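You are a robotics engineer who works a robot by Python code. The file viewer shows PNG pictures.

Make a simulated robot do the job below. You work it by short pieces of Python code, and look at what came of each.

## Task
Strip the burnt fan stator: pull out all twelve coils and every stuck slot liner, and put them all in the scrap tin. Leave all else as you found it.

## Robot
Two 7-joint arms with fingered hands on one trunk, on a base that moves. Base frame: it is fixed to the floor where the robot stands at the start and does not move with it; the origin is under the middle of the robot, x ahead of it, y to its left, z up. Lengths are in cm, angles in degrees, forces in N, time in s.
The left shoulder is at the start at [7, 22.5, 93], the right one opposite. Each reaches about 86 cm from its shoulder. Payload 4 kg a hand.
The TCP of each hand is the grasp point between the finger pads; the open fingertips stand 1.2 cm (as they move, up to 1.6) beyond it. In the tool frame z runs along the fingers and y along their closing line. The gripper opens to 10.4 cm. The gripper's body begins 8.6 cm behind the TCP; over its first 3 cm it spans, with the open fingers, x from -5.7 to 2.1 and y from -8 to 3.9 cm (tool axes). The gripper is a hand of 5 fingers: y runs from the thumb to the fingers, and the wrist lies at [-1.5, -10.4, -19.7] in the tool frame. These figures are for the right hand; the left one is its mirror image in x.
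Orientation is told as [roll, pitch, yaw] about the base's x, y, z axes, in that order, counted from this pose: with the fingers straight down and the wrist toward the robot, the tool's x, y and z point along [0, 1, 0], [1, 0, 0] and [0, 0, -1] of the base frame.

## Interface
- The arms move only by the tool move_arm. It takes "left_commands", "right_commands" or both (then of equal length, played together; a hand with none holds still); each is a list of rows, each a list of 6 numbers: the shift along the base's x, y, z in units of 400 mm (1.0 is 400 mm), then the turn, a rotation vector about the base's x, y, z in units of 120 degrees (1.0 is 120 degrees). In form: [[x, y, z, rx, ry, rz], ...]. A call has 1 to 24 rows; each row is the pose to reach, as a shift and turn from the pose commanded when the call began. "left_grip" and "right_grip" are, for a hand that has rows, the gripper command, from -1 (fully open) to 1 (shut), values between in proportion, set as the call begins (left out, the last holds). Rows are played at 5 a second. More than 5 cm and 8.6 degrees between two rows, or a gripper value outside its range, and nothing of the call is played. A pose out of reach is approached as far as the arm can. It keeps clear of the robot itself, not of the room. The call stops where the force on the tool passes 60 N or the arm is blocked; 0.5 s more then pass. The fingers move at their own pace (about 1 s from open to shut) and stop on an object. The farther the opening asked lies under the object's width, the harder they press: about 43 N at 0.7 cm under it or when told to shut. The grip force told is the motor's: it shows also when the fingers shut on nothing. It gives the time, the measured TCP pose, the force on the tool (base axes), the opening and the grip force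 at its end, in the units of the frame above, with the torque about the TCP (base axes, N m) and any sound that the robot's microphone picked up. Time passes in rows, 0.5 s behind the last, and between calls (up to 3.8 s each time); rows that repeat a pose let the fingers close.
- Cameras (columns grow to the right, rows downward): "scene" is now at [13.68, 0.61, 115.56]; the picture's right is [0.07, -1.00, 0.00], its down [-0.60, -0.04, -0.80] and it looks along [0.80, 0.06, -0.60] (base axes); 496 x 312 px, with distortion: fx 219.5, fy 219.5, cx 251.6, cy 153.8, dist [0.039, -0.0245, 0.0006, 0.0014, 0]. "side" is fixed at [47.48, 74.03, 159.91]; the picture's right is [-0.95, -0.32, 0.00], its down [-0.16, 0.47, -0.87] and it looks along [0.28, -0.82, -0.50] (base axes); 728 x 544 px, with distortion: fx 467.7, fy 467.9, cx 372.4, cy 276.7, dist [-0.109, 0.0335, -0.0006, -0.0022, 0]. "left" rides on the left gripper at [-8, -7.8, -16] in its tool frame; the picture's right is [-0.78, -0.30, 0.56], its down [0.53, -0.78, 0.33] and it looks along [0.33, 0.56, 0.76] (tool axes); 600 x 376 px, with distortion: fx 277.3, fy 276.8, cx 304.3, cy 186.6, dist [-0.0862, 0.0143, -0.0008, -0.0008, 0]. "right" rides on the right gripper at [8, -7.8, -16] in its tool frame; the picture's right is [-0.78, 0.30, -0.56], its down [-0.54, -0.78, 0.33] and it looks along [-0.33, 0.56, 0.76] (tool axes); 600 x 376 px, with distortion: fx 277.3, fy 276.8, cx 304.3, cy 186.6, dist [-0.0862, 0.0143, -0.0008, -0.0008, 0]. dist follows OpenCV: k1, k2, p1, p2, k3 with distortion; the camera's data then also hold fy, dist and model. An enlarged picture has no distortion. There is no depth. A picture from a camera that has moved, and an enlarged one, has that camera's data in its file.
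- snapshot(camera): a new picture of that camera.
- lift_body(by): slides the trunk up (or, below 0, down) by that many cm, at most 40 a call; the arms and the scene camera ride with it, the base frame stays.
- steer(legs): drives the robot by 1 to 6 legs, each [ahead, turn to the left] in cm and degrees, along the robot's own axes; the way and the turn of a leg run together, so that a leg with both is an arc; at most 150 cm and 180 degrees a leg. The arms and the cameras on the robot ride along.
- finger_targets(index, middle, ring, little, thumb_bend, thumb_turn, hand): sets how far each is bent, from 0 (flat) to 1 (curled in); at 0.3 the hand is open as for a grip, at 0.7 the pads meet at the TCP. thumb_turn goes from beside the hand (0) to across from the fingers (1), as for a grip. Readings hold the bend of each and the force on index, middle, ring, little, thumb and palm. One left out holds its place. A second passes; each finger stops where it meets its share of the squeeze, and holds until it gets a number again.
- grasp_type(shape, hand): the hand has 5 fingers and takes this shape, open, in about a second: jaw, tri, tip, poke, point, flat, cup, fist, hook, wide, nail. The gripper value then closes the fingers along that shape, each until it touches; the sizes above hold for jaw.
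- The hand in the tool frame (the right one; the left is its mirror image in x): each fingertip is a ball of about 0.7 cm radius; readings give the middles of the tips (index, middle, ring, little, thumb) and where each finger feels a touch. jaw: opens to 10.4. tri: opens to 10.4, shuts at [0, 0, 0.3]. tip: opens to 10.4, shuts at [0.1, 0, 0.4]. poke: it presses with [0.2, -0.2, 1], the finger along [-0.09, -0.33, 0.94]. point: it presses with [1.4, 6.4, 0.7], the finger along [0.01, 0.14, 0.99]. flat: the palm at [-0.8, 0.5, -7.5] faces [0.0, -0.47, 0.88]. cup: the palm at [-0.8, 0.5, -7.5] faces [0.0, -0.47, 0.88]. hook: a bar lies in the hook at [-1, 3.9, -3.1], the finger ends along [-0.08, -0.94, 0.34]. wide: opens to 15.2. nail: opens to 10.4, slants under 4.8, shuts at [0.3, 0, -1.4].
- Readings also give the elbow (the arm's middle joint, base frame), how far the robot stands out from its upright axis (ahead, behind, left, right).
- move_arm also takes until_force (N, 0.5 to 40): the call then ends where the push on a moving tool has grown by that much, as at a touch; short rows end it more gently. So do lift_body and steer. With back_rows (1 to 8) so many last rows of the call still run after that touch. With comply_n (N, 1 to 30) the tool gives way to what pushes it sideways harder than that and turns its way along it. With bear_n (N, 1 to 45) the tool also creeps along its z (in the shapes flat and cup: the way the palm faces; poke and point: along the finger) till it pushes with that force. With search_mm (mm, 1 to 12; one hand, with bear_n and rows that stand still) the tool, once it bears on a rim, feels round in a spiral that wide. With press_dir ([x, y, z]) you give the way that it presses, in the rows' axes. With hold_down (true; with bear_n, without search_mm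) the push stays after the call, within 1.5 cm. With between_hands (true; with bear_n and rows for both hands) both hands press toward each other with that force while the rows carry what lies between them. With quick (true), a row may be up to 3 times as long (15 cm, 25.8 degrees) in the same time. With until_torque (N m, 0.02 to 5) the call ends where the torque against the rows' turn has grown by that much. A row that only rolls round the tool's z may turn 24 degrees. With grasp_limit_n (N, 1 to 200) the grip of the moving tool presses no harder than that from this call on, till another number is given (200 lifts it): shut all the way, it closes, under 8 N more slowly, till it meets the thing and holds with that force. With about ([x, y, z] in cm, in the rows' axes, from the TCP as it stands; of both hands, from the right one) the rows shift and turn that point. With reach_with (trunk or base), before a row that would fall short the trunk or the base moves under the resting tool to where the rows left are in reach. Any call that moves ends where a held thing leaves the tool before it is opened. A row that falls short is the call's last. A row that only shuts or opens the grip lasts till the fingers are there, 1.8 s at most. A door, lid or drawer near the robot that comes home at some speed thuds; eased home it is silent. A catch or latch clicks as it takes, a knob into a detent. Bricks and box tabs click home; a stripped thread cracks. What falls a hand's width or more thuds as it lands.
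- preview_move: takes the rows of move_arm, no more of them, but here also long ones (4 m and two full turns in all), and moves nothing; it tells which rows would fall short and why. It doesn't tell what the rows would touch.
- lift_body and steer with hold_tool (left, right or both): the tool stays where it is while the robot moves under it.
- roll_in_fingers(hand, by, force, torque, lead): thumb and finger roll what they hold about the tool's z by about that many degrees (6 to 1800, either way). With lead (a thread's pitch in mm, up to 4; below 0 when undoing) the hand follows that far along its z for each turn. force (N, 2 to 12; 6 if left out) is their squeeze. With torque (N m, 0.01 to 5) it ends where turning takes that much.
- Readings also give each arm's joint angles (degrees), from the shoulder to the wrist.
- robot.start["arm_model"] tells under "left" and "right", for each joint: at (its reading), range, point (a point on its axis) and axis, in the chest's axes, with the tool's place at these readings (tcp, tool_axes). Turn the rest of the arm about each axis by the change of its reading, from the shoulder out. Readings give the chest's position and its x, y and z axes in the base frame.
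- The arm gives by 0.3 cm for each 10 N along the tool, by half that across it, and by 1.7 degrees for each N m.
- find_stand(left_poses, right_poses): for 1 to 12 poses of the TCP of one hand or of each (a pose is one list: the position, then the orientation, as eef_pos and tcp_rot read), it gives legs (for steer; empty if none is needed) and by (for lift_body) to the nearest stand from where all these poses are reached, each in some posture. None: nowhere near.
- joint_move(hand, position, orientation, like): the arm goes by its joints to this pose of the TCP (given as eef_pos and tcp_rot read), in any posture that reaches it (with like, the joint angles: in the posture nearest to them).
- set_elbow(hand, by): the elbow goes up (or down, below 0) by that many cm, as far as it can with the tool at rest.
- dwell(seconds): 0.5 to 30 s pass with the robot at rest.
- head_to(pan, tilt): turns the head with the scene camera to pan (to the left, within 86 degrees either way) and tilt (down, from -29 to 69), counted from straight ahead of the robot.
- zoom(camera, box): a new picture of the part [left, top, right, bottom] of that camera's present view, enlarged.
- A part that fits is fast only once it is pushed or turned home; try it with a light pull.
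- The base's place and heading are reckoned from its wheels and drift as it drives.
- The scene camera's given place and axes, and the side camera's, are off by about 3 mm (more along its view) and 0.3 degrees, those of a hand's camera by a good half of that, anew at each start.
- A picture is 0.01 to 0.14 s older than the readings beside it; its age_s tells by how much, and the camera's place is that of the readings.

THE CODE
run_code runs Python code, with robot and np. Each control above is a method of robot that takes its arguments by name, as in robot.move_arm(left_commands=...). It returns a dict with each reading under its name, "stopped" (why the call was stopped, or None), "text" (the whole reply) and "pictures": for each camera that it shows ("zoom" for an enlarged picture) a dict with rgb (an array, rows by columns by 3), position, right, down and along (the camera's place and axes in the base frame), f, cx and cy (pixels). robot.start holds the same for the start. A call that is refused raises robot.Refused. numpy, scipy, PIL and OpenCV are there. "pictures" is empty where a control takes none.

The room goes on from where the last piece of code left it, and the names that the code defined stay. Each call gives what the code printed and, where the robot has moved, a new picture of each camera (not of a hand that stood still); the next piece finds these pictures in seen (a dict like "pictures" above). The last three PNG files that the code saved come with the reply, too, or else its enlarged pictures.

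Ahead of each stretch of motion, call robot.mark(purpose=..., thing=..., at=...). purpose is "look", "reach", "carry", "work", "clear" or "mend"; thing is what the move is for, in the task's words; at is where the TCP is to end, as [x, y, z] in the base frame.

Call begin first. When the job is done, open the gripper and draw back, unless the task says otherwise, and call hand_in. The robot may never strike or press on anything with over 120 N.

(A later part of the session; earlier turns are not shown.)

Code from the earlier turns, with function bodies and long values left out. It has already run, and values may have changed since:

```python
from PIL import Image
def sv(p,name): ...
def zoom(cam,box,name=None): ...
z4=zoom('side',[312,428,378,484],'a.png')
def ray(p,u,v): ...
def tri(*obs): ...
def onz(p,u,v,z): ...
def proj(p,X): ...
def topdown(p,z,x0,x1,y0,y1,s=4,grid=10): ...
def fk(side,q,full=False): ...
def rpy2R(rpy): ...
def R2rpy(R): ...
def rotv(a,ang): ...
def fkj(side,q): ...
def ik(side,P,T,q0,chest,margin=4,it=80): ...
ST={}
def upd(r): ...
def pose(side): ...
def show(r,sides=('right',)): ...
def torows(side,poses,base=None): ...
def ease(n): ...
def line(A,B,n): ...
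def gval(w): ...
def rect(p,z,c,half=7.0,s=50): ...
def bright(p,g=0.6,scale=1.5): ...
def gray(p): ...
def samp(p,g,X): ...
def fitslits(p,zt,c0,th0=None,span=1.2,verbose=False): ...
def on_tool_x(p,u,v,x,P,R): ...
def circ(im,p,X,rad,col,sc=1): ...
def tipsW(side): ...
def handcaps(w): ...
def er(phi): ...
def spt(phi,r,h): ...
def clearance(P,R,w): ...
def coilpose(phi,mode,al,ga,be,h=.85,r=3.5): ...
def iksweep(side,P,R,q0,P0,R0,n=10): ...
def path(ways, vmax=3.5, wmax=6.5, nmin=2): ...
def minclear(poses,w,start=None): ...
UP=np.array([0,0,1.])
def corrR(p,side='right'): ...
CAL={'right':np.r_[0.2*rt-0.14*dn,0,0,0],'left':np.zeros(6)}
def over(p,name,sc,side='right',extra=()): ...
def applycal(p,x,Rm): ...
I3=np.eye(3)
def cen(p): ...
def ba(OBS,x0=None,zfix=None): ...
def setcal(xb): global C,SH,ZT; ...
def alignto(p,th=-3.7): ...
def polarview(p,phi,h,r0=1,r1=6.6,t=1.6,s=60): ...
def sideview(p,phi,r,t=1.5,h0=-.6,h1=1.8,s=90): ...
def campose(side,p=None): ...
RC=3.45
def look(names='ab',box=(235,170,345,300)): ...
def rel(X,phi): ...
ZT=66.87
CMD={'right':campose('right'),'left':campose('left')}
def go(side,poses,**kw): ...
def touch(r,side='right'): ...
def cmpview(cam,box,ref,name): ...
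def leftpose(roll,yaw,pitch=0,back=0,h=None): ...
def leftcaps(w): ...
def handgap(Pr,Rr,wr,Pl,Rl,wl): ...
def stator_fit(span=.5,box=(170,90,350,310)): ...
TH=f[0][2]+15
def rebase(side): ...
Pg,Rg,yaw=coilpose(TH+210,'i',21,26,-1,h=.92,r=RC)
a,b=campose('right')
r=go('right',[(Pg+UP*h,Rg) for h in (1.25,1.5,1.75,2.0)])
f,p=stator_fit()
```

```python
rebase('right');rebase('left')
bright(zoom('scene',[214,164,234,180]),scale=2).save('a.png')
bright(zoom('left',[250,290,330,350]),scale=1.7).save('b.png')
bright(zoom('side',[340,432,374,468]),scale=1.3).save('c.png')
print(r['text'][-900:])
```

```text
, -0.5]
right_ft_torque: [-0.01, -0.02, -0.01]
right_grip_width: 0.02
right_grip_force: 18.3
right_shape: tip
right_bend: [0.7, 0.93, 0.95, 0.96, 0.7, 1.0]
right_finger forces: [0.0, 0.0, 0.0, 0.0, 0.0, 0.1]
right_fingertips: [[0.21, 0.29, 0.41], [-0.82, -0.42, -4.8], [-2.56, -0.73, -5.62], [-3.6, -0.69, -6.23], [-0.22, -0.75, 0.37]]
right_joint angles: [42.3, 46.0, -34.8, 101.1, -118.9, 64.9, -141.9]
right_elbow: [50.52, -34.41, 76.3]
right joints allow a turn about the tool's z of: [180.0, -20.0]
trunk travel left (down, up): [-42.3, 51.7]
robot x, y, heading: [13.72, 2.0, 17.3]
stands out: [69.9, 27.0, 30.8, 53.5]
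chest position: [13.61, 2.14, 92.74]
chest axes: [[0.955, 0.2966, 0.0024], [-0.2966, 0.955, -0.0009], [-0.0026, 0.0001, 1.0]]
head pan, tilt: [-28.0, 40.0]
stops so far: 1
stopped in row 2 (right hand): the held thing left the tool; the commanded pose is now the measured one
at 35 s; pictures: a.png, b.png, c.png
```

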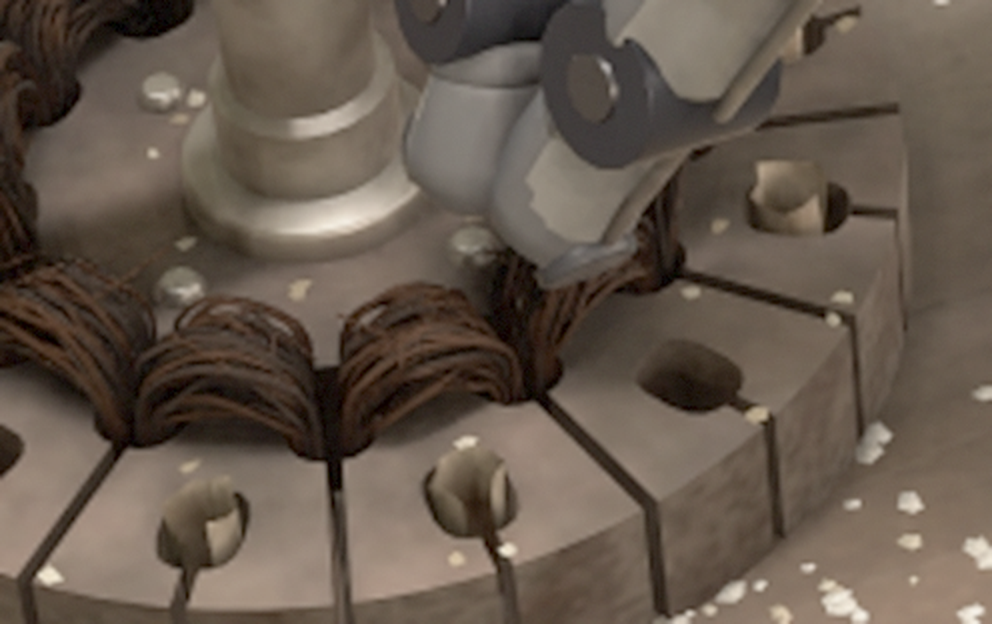

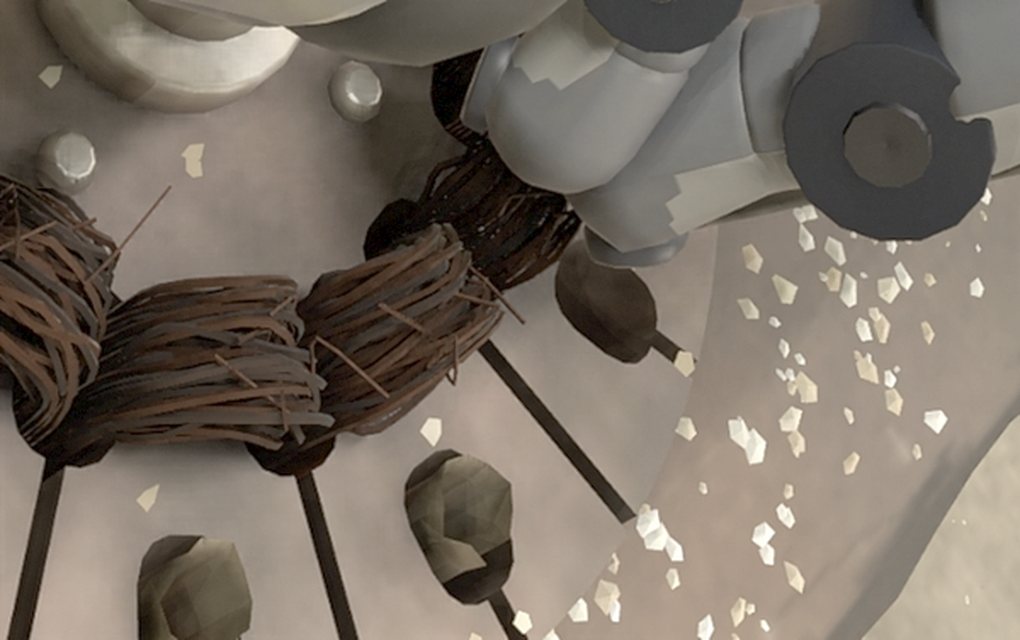

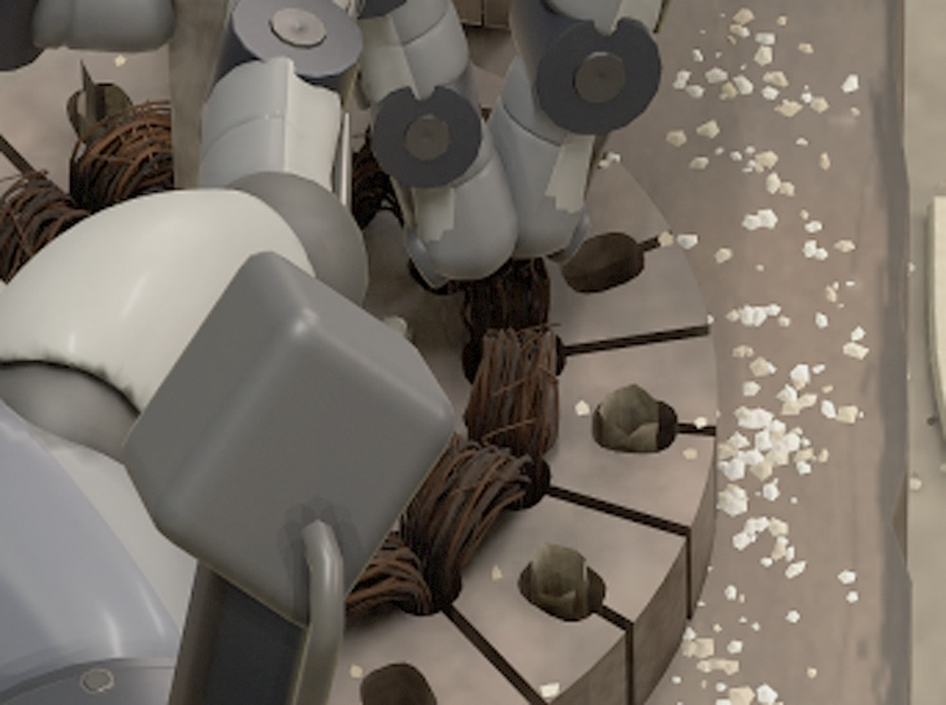

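```python
def side_fit():
    p=zoom('side',[312,428,378,484]);x,n,e=fitslits(p,ZT,SIDE0[0][:2],SIDE0[0][2]+2,.7)
    return (x-SIDE0[0]+[78.68,3.93,-4]).round(2),n
SIDE0=fitslits(z4,ZT,(78.3,4.2),-3.7,1.0);print(SIDE0,side_fit())
a,b=CMD['right']
for d in ([0,-3,2],[0,-4,2.5],[-1,-4,2.5]):
    print(d,[ (round(clearance(a+d,b,w)[0],2),handgap(a+d,b,w,*CMD['left'],1)) for w in (2,4,6,8,10.4)])
tgt=a+[0,-3.5,2.0]
robot.mark(purpose='mend',thing='coil',at=list(tgt))
r=go('right',path([CMD['right'],(a+[0,-1,1.],b),(tgt,b)],vmax=1.5),grip=gval(3));show(r)
r=upd(robot.grasp_type(shape='nail',hand='right'));print(r['right_fingertips'])
r=go('right',[CMD['right']],grip=gval(2.1));show(r,('left','right'));print(r['right_fingertips'],r['right_bend'])
N1pose=campose('right');N1tips=np.array(r['right_fingertips'])
N1r=zoom('right',[255,170,365,300]);N1s=zoom('scene',[212,140,262,180]);N1d=zoom('side',[335,400,385,455]);N1l=zoom('left',[280,230,400,330])
over(applycal(N1r,CAL['right'],N1pose[1]),'a.png',1.6);over(applycal(N1s,CAL['scene'],I3),'b.png',2);bright(N1d).save('c.png')
```

```text
(array([78.318,  4.35 , -3.652]), 11, 0.003) (array([78.63,  3.54, -1.45]), 8)
[0, -3, 2] [(np.float64(3.22), 3.15), (np.float64(2.79), 2.94), (np.float64(2.47), 2.74), (np.float64(2.39), 2.54), (np.float64(2.63), 2.5)]
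[0, -4, 2.5] [(np.float64(4.22), 4.08), (np.float64(3.79), 3.83), (np.float64(3.46), 3.6), (np.float64(3.32), 3.38), (np.float64(3.42), 3.27)]
[-1, -4, 2.5] [(np.float64(4.34), 4.25), (np.float64(3.92), 3.94), (np.float64(3.42), 3.62), (np.float64(3.08), 3.33), (np.float64(2.94), 3.01)]
t 35.6 stopped None
  right [76.4, -2.38, 71.17] [26.0, -1.3, 22.0] F [-0.7, 0.2, -0.6] w 3.03 gf 0.0 ff [0.0, 0.0, 0.0, 0.1, 0.1, 0.0]
[[-0.01, 5.46, 0.42], [-1.0, -0.34, -4.74], [-2.45, -0.74, -5.51], [-3.6, -0.69, -6.23], [0.02, -5.87, 0.32]]
t 38.7 stopped None
  left [78.93, 3.81, 74.99] [-76.0, -1.0, -5.3] F [-0.4, 2.4, 20.7] w 0.65 gf 43.0 ff [19.7, 22.2, 0.0, 0.1, 40.9, 0.0]
  right [76.41, -2.38, 71.17] [25.9, -1.1, 21.9] F [-0.9, 0.0, 0.2] w 1.92 gf 0.1 ff [0.0, 0.1, 0.0, 0.1, 0.0, 0.1]
[[0.3, 1.43, -1.45], [-0.79, -0.43, -4.83], [-2.5, -0.81, -5.57], [-3.6, -0.69, -6.23], [0.3, -1.61, -1.66]] [0.73, 0.93, 0.96, 0.97, 0.5, 1.0]
at 39 s; pictures: scene, right, side, a.png, b.png, c.png
```

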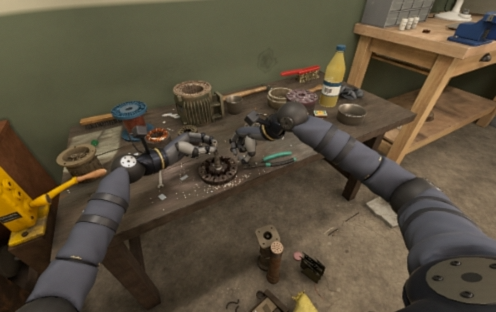

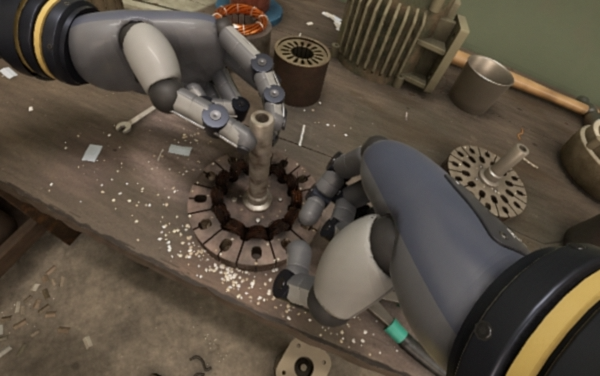

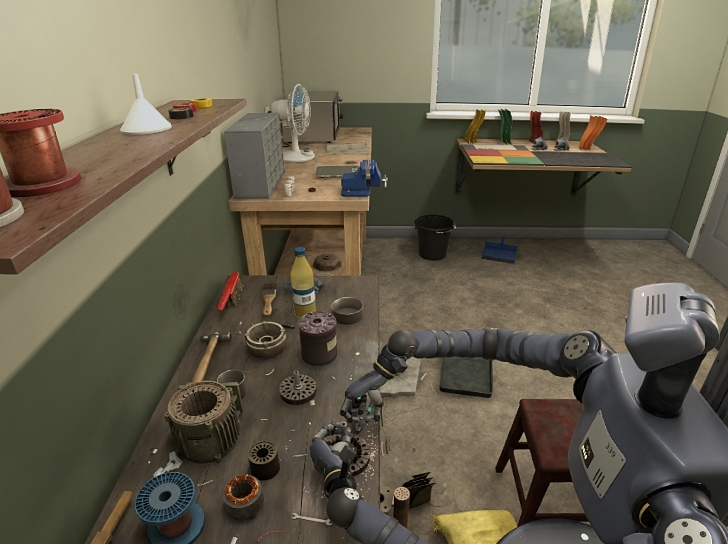

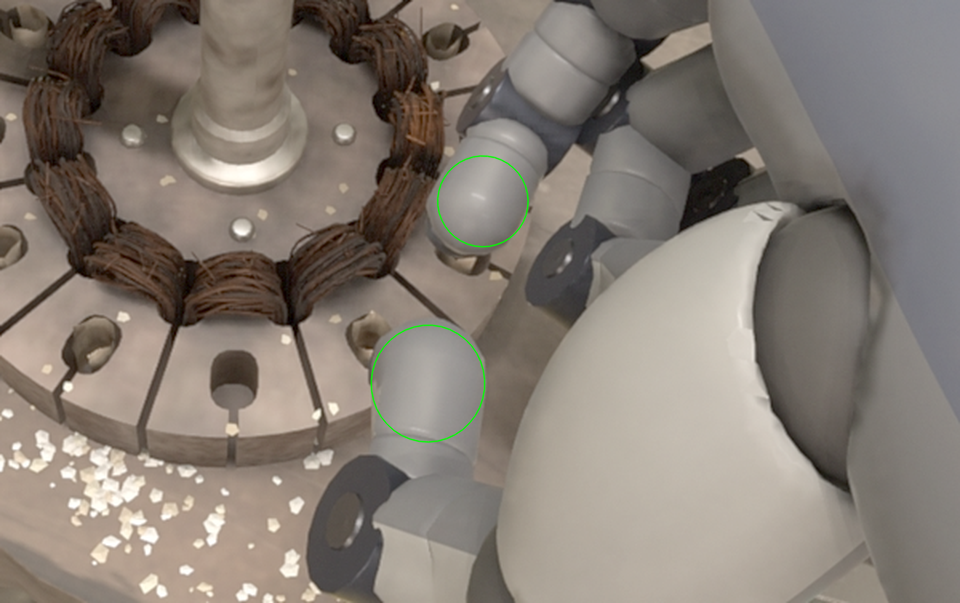

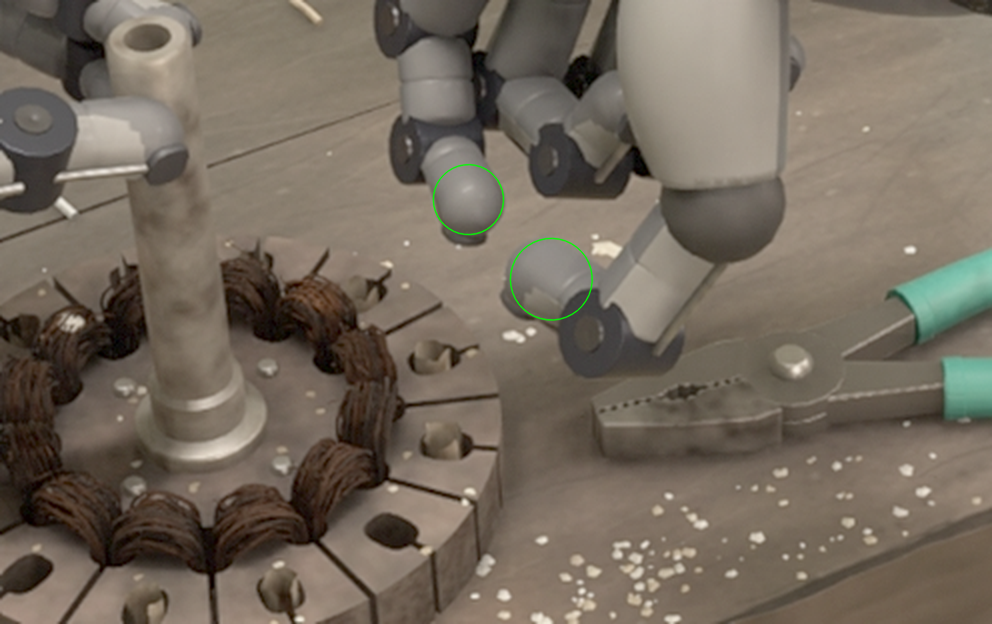

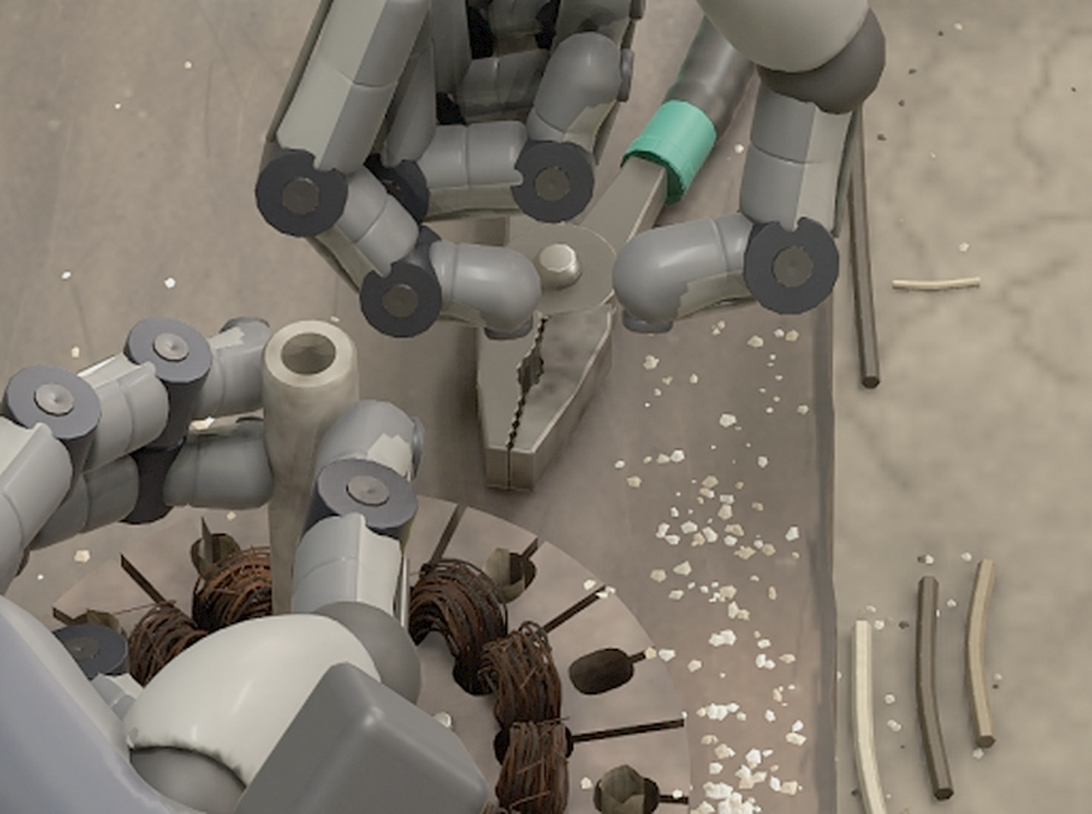

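```python
f,p=stator_fit(box=(170,140,330,290));print(f,side_fit())
C=f[0][:2].copy();TH=f[0][2]+15
tipcaps=handcaps
def nailcaps(w):
    S,r,t=tipcaps(w);S=S.copy();r=r.copy();d=(w-1.92)/2
    it=np.array([.3,1.43+d,-1.5]);tt=np.array([.3,-1.61-d,-1.6])
    dip=np.array([.35,3.3+d,-1.8]);pip=np.array([.6,4.9+d*.6,-3.9]);mcp=np.array([1.,3.1,-7.9])
    ip=np.array([.2,-4.1-d,-2.3]);tm=np.array([.1,-4.7-d*.5,-5.1]);tb=np.array([.1,-3.9,-7.2]);cm=np.array([.3,-3.,-9.2])
    caps=[(it,dip,.68,.85),(dip,pip,.85,.95),(pip,mcp,.95,1.0),(tt,ip,.77,1.0),(ip,tm,1.0,1.2),(tm,tb,1.2,1.65),(tb,cm,1.65,1.3)]
    for i,(a,b,ra,rb) in enumerate(caps):
        for j,s in enumerate(np.linspace(0,1,6)): S[i*6+j]=a+(b-a)*s;r[i*6+j]=ra+(rb-ra)*s
    return S,r,t
handcaps=nailcaps
def drawcaps(p,P,R,name,sc,w):
    im=np.array(bright(p,scale=sc));S,r,t=handcaps(w)
    for i in range(len(S)):
        if i%6==0 and t[i]<=12: circ(im,p,P+R@S[i],r[i],(0,255,0),sc)
    Image.fromarray(im).save(name)
drawcaps(alignto(N1d,-1.5),*N1pose,'a.png',1.4,1.92)
drawcaps(applycal(N1s,CAL['scene'],I3),*N1pose,'b.png',2,1.92)
NP=np.array([.3,-.09,-.7])   # middle between the nails, at their underside
RL=5.05
def linerpose(phi,dyaw=0,ga=0,h=0,r=None,side=1):
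    yaw=(phi+90*side+dyaw+180)%360-180
    R=rpy2R([ga,0,yaw]);return spt(phi,RL if r is None else r,h)-R@NP,R
P,R=linerpose(TH+240,-8,0);print(P,R2rpy(R),clearance(P,R,1.8),[handgap(P+UP*h,R,1.8,*CMD['left'],1) for h in (0,2,4)])
```

```text
(array([78.653,  3.463, -1.461]), 9, 0.004) (array([78.64,  3.54, -1.44]), 9)
[77.17971849 -1.69035446 66.17      ] [  0.      0.    -24.461] (np.float64(2.3707531092987697), np.float64(1.4000000000000028)) [3.6, 3.81, 4.02]
at 39 s; pictures: a.png, b.png
```

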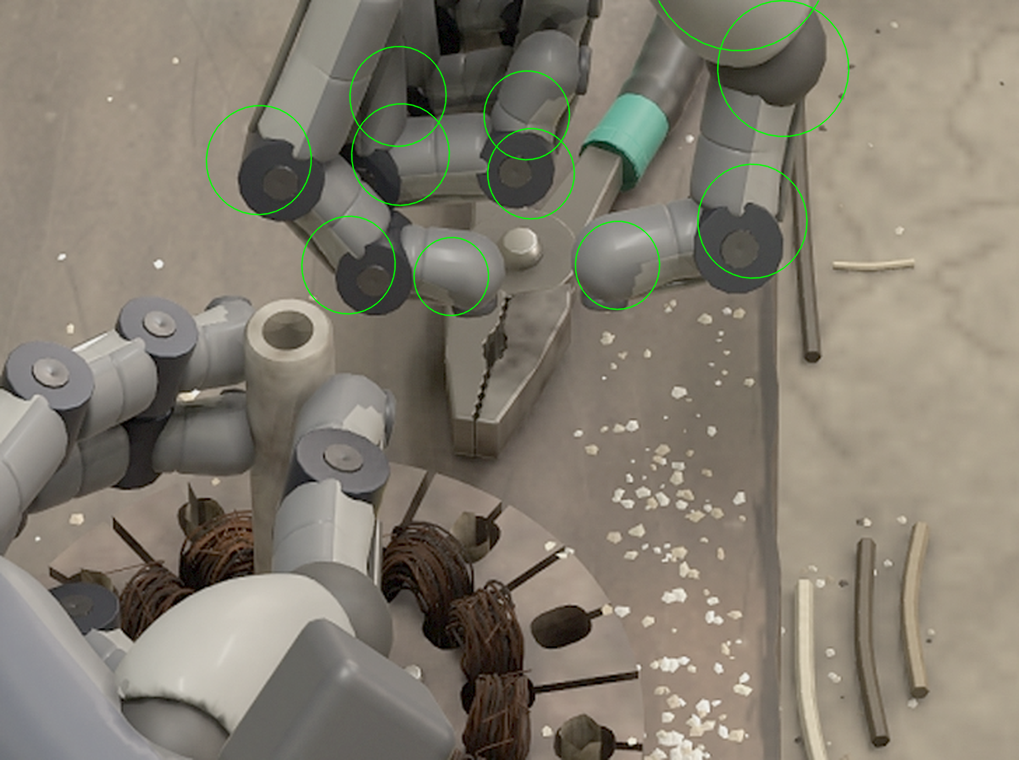

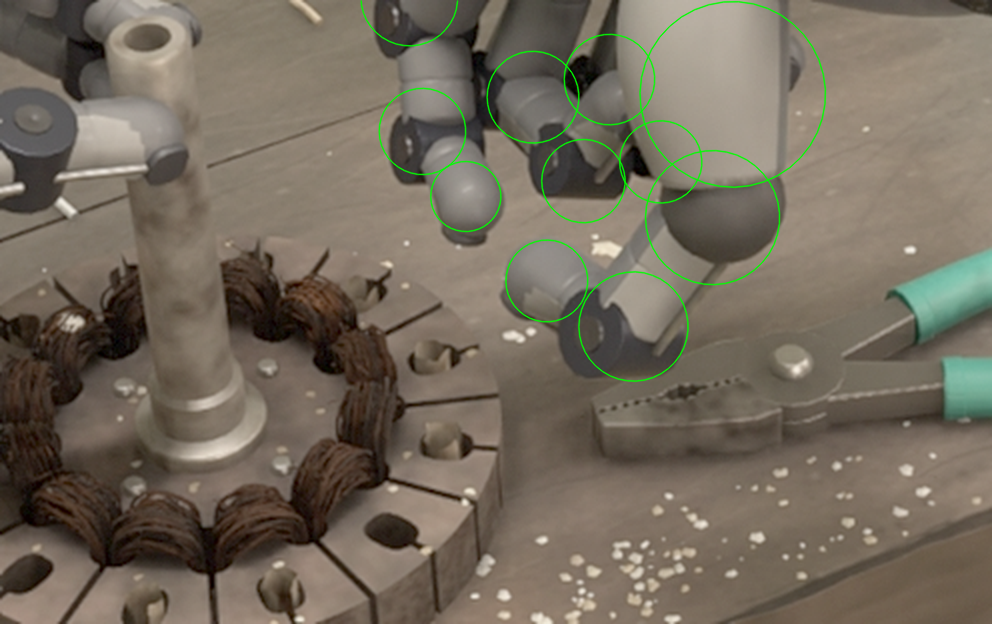

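```python
C=np.array([78.65,3.5])
Pg,Rg=linerpose(TH+240,-8,0)
rebase('right')
ps=path([CMD['right'],(Pg+UP*2.6,rpy2R([5,0,-16])),(Pg+UP*1.0,Rg)],vmax=1.5,wmax=6.5)
print(len(ps),minclear(ps,2.2),min(handgap(p,t,2.2,*CMD['left'],1) for p,t in ps))
robot.mark(purpose='reach',thing='slot liner',at=list(Pg))
r=go('right',ps+[ps[-1]],grip=gval(2.3));show(r,('left','right'));print(r['right_fingertips'])
def tipsrel(phi):
    a,b=campose('right');return [rel(a+b@t,phi).tolist() for t in np.array(ST['right_fingertips'])[[0,4]]]
print(campose('right')[0].round(2),(Pg+UP).round(2),tipsrel(TH+240))
f,p=stator_fit();print(f)
def look(extra=(),box=(250,175,360,300)):
    p=zoom('right',list(box));a,b=campose('right');q=applycal(p,CAL['right'],b)
    im=np.array(bright(q,scale=1.6))
    for t,rad in zip(np.array(ST['right_fingertips'])[[0,4]],(.68,.77)): circ(im,q,a+b@t,rad,(0,255,0),1.6)
    for X in extra: circ(im,q,X,.04,(255,0,0),1.6)
    Image.fromarray(im).save('a.png')
look([spt(TH+240,RL,0),spt(TH+240,RL,.4)])
bright(zoom('scene',[210,155,250,187]),scale=2).save('b.png')
```

```text
9 2.47 3.87
t 41.1 stopped None
  left [78.93, 3.81, 74.97] [-75.9, -1.1, -5.3] F [0.7, 2.6, 22.7] w 0.65 gf 43.5 ff [19.7, 22.3, 0.0, 0.0, 41.0, 0.1]
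  right [77.13, -1.63, 67.26] [0.1, 0.0, -24.6] F [0.5, -0.7, -0.7] w 2.3 gf 0.1 ff [0.1, 0.0, 0.1, 0.1, 0.0, 0.1]
[[0.18, 1.94, -1.32], [-0.84, -0.42, -4.72], [-2.51, -0.77, -5.49], [-3.6, -0.69, -6.23], [0.33, -1.99, -1.45]]
[77.18 -1.51 67.19] [77.18 -1.65 67.17] [[5.33, 1.95, 1.64], [4.62, -1.91, 1.77]]
(array([78.649,  3.55 , -1.527]), 7, 0.004)
at 41 s; pictures: scene, right, side, a.png, b.png
```

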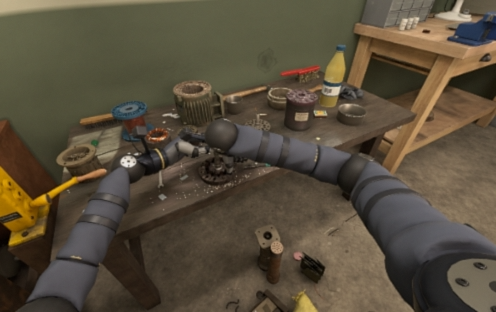

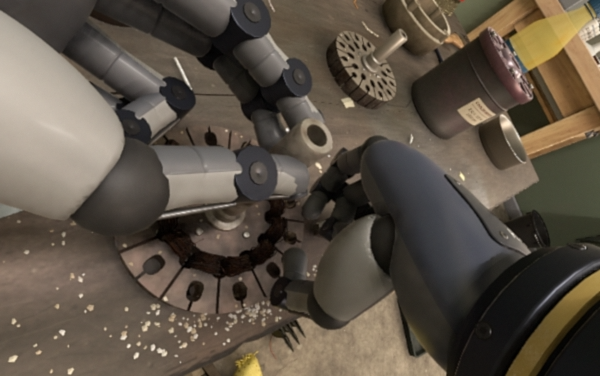

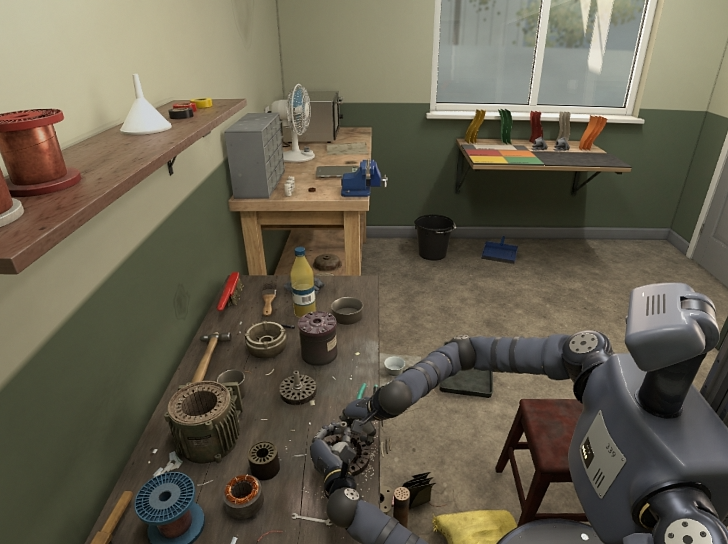

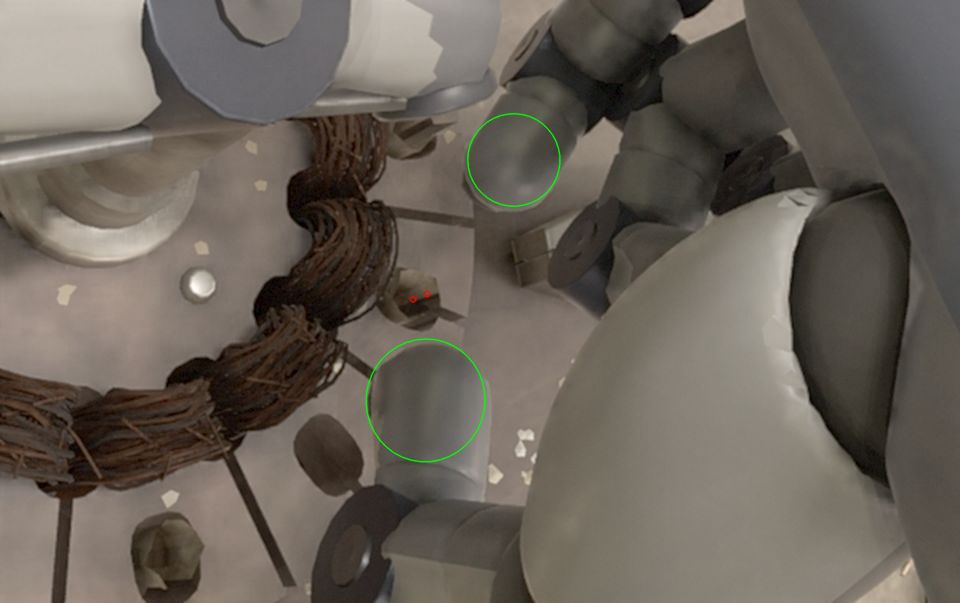

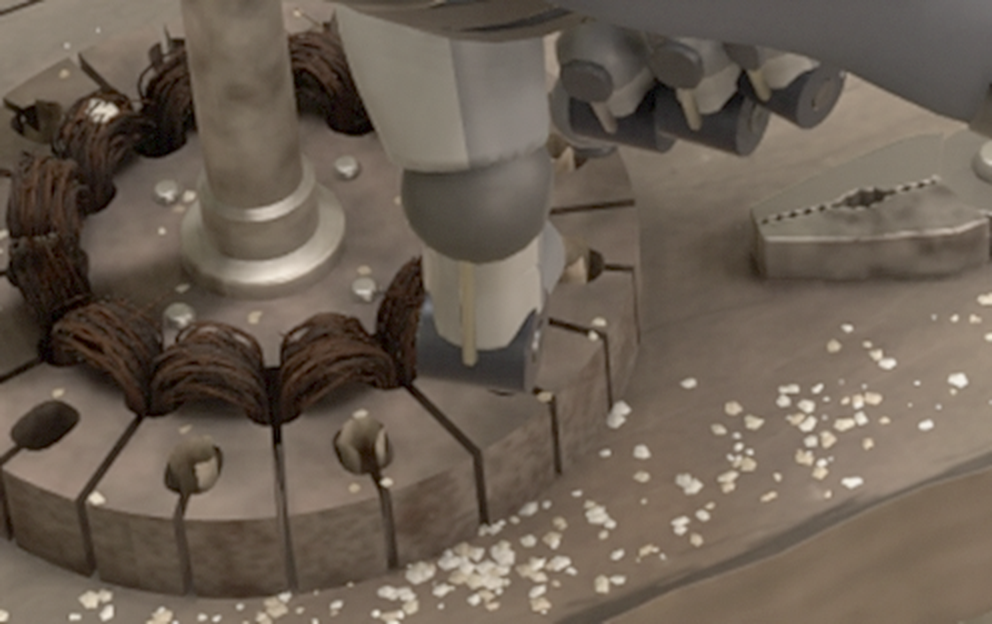

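```python
C=np.array([78.65,3.53]);rebase('right')
Pg,Rg=linerpose(TH+240,-8,0,r=5.08)
r=go('right',[(Pg+UP*h,Rg) for h in (.7,.45,.45,.45,.45)],bear_n=3);show(r);print(touch(r),tipsrel(TH+240))
robot.mark(purpose='work',thing='slot liner',at=list(Pg+UP*2.5))
r=go('right',[CMD['right']]*2,grip=1,grasp_limit_n=10,bear_n=3);show(r,('left','right'));print(touch(r),r['right_fingertips'],tipsrel(TH+240))
look([spt(TH+240,RL,0),spt(TH+240,RL,.4)])
bright(zoom('side',[335,425,375,460])).save('b.png')
```

```text
t 42.4 stopped None
  right [77.11, -1.65, 66.21] [0.1, -0.1, -24.5] F [-0.1, -0.5, 0.2] w 2.3 gf 0.1 ff [0.4, 0.1, 0.0, 0.1, 0.0, 0.0]
['left_mean force: [0.63, 2.48, 21.72]', 'right_mean force: [0.08, -0.18, 0.0]', 'right_touch: [[0.56, 1.56, -0.6], -, -, -, -]'] [[5.49, 2.02, 0.65], [4.79, -1.85, 0.78]]
t 44.6 stopped None
  left [78.93, 3.81, 74.97] [-75.9, -1.1, -5.3] F [0.6, 2.0, 22.2] w 0.65 gf 43.2 ff [19.6, 22.4, 0.0, 0.0, 41.0, 0.0]
  right [77.18, -1.87, 66.05] [0.2, 0.0, -24.7] F [0.8, -1.7, 3.8] w 0.42 gf 5.1 ff [6.1, 0.1, 0.0, 0.0, 2.5, 0.1]
['left_mean force: [0.59, 2.41, 21.66]', 'right_mean force: [1.36, -1.84, 3.3]', 'right_touch: [[0.4, 0.51, -0.86], -, -, -, [0.31, -0.26, -0.99]]'] [[0.41, 0.93, -1.43], [-0.74, -0.4, -5.38], [-2.54, -0.61, -5.96], [-3.68, -0.67, -6.7], [0.33, -0.86, -1.59]] [[5.16, 1.2, 0.55], [4.98, -0.58, 0.71]]
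at 45 s; pictures: scene, right, side, a.png, b.png
```

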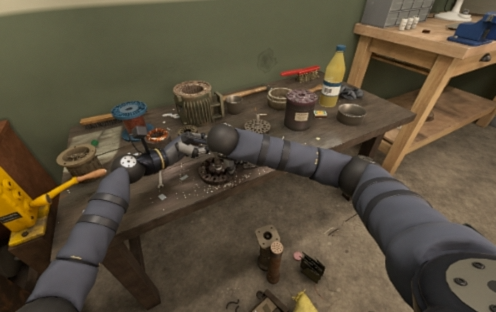

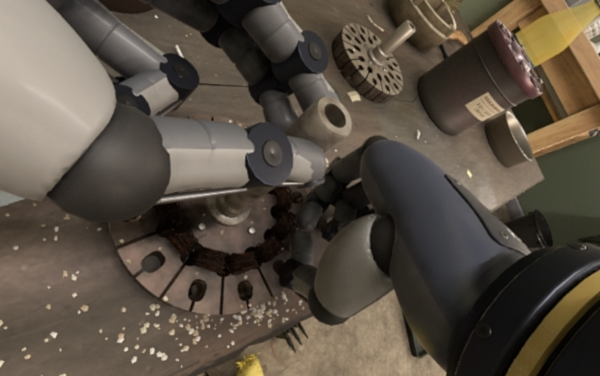

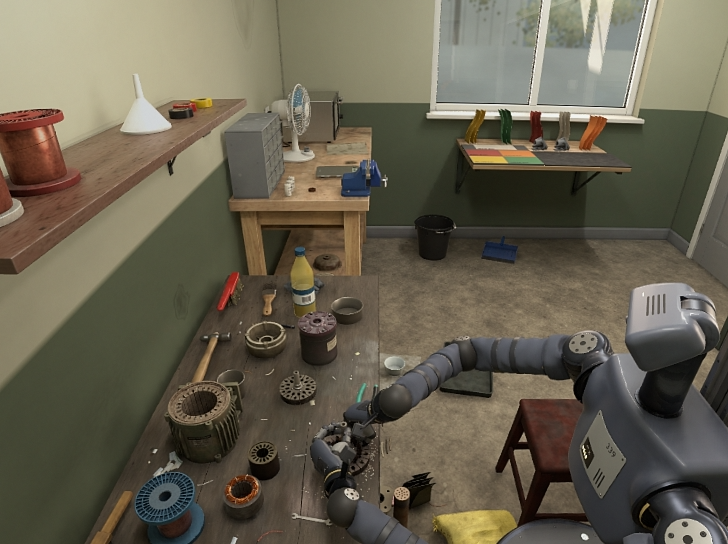

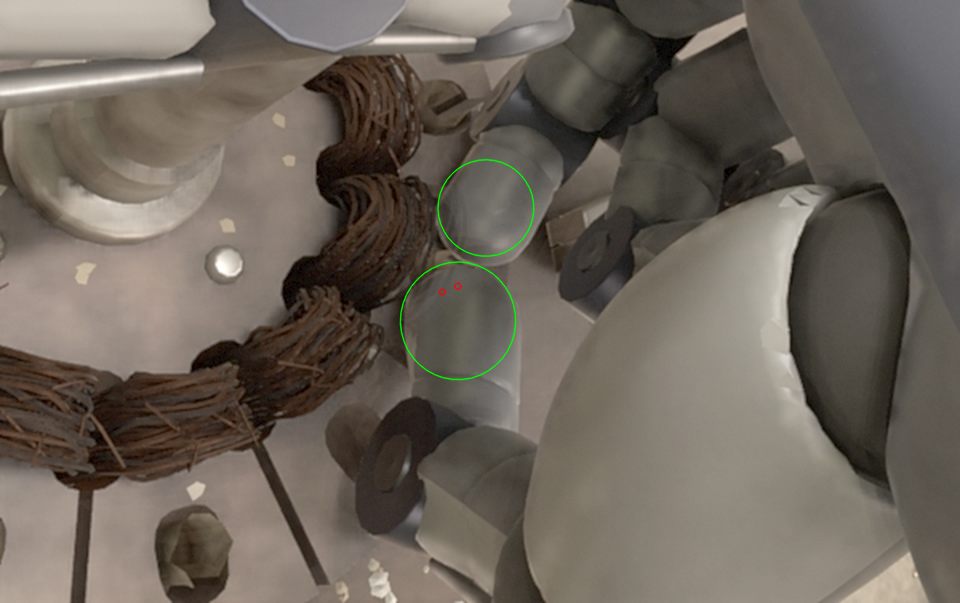

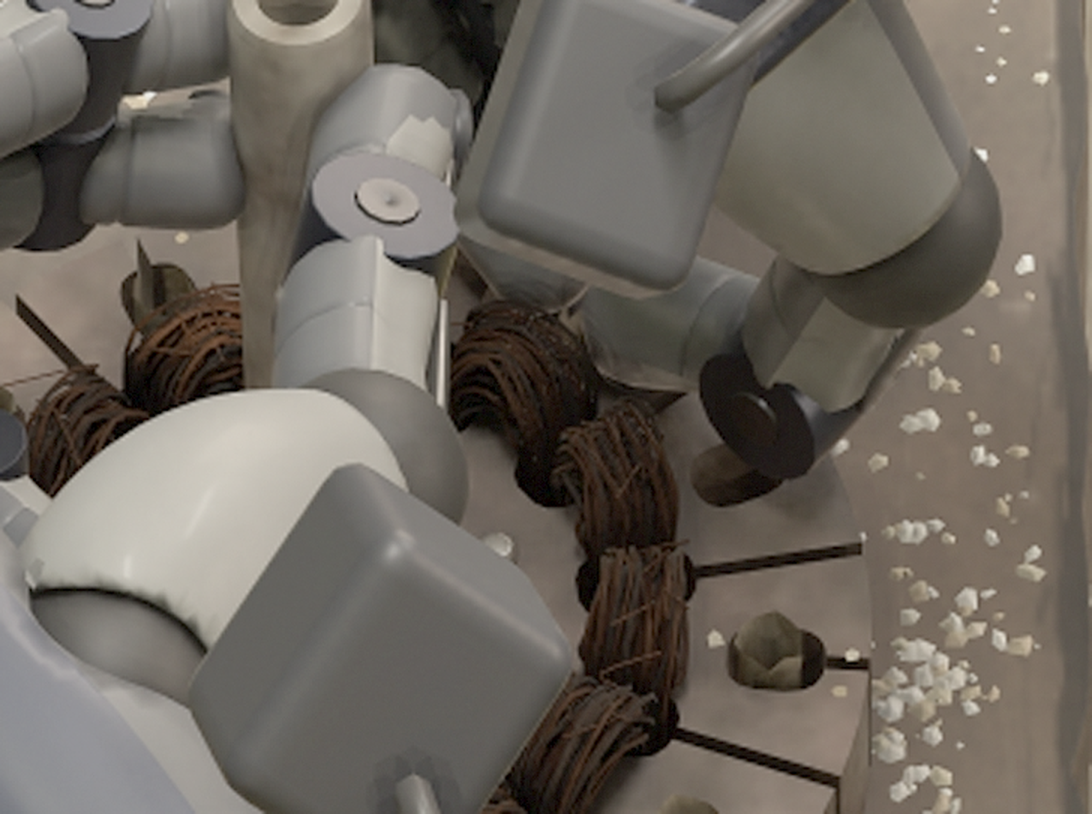

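```python
a,b=rebase('right');print(a.round(2))
r=go('right',[(a+UP*h,b) for h in (.2,.4,.6)]);show(r);print(touch(r),r['right_fingertips'],tipsrel(TH+240))
look([spt(TH+240,RL,0),spt(TH+240,RL,.4)])
bright(zoom('side',[345,432,370,455])).save('b.png')
```

```text
[77.33 -1.74 65.99]
t 46.1 stopped stopped in row 3 (right hand): the held thing left the tool; the commanded pose is now the measured one
  right [77.24, -1.87, 66.29] [0.1, 0.0, -24.8] F [3.3, -2.4, 0.5] w 0.01 gf 10.1 ff [0.0, 0.0, 0.1, 0.0, 0.0, 0.0]
[] [[0.51, 0.71, -1.29], [-0.81, -0.34, -5.83], [-2.42, -0.41, -6.45], [-3.73, -0.63, -7.01], [0.28, -0.48, -1.71]] [[5.1, 1.04, 0.55], [5.16, -0.17, 0.96]]
at 46 s; pictures: scene, right, side, a.png, b.png
```

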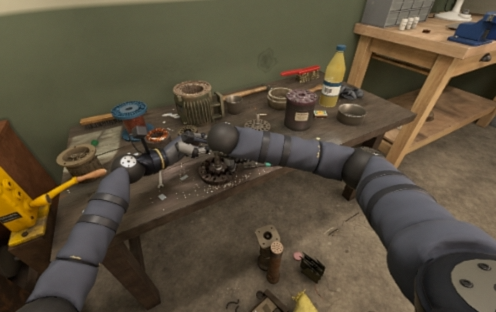

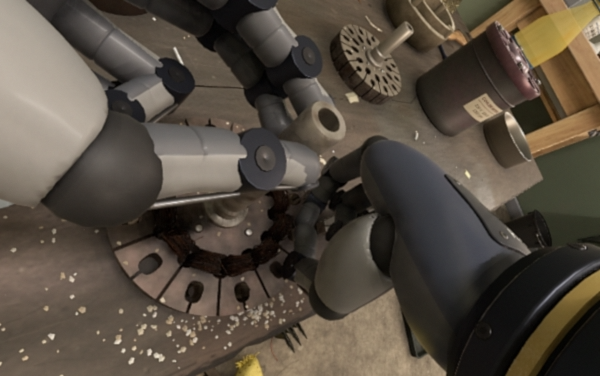

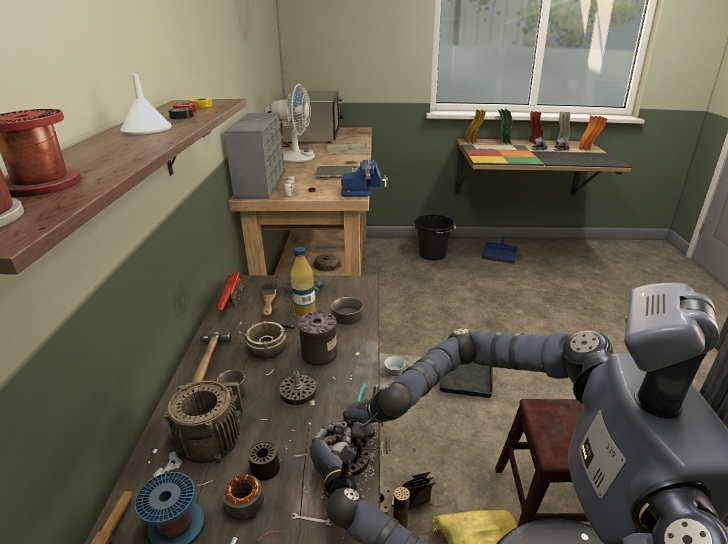

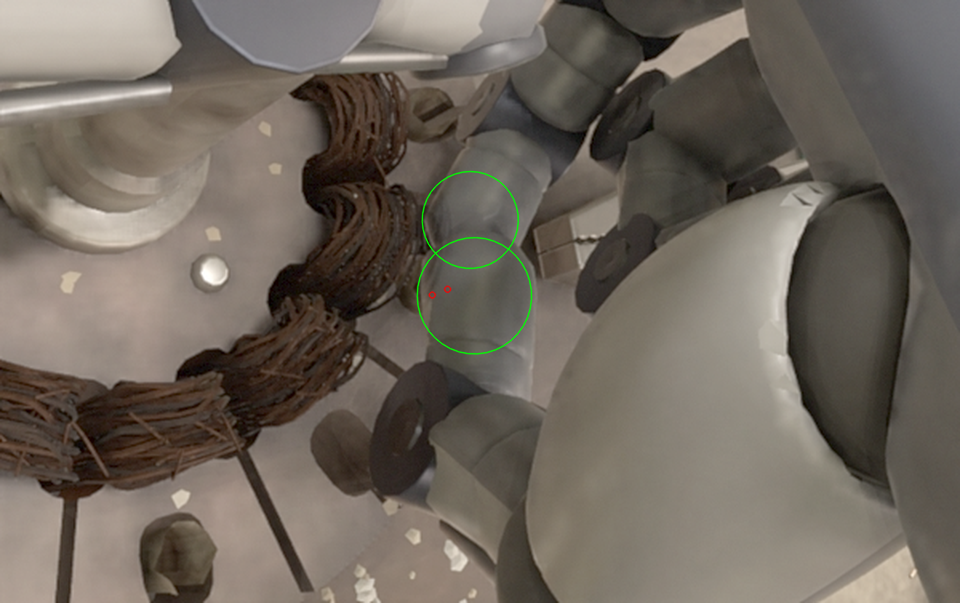

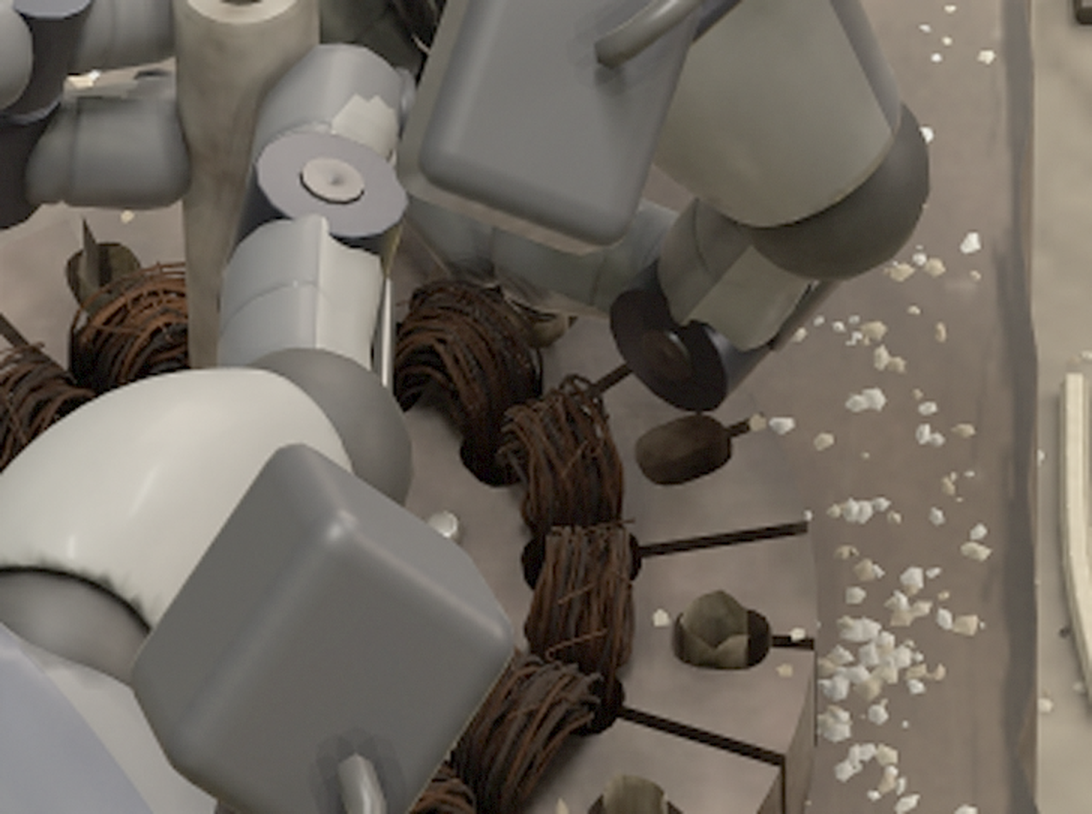

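```python
a,b=rebase('right')
Pg,Rg=linerpose(TH+240,-6,0,r=5.05)
robot.mark(purpose='mend',thing='slot liner',at=list(Pg))
r=go('right',[(Pg+UP*.6,Rg)]*3,grip=gval(1.9));show(r)
r=upd(robot.dwell(seconds=.5));print(r['right_eef_pos'],(Pg+UP*.6).round(2),r['right_fingertips'],tipsrel(TH+240))
f,p=stator_fit();print(f,side_fit())
look([spt(TH+240,RL,0),spt(TH+240,RL,.4)])
bright(zoom('left',[275,275,345,335])).save('b.png')
```

```text
t 47.4 stopped None
  right [76.99, -1.44, 67.08] [0.1, 0.1, -22.3] F [-0.2, 0.5, 0.2] w 1.91 gf 0.0 ff [0.0, 0.0, 0.0, 0.0, 0.0, 0.0]
[76.99, -1.46, 67.07] [77.19 -1.62 66.77] [[0.26, 1.76, -1.39], [-0.86, -0.34, -4.75], [-2.47, -0.68, -5.54], [-3.74, -0.88, -6.24], [0.19, -1.76, -1.55]] [[4.97, 1.66, 1.53], [4.67, -1.84, 1.71]]
(array([78.792,  3.636, -1.462]), 7, 0.003) (array([78.64,  3.54, -1.44]), 7)
at 48 s; pictures: scene, right, side, a.png, b.png
```

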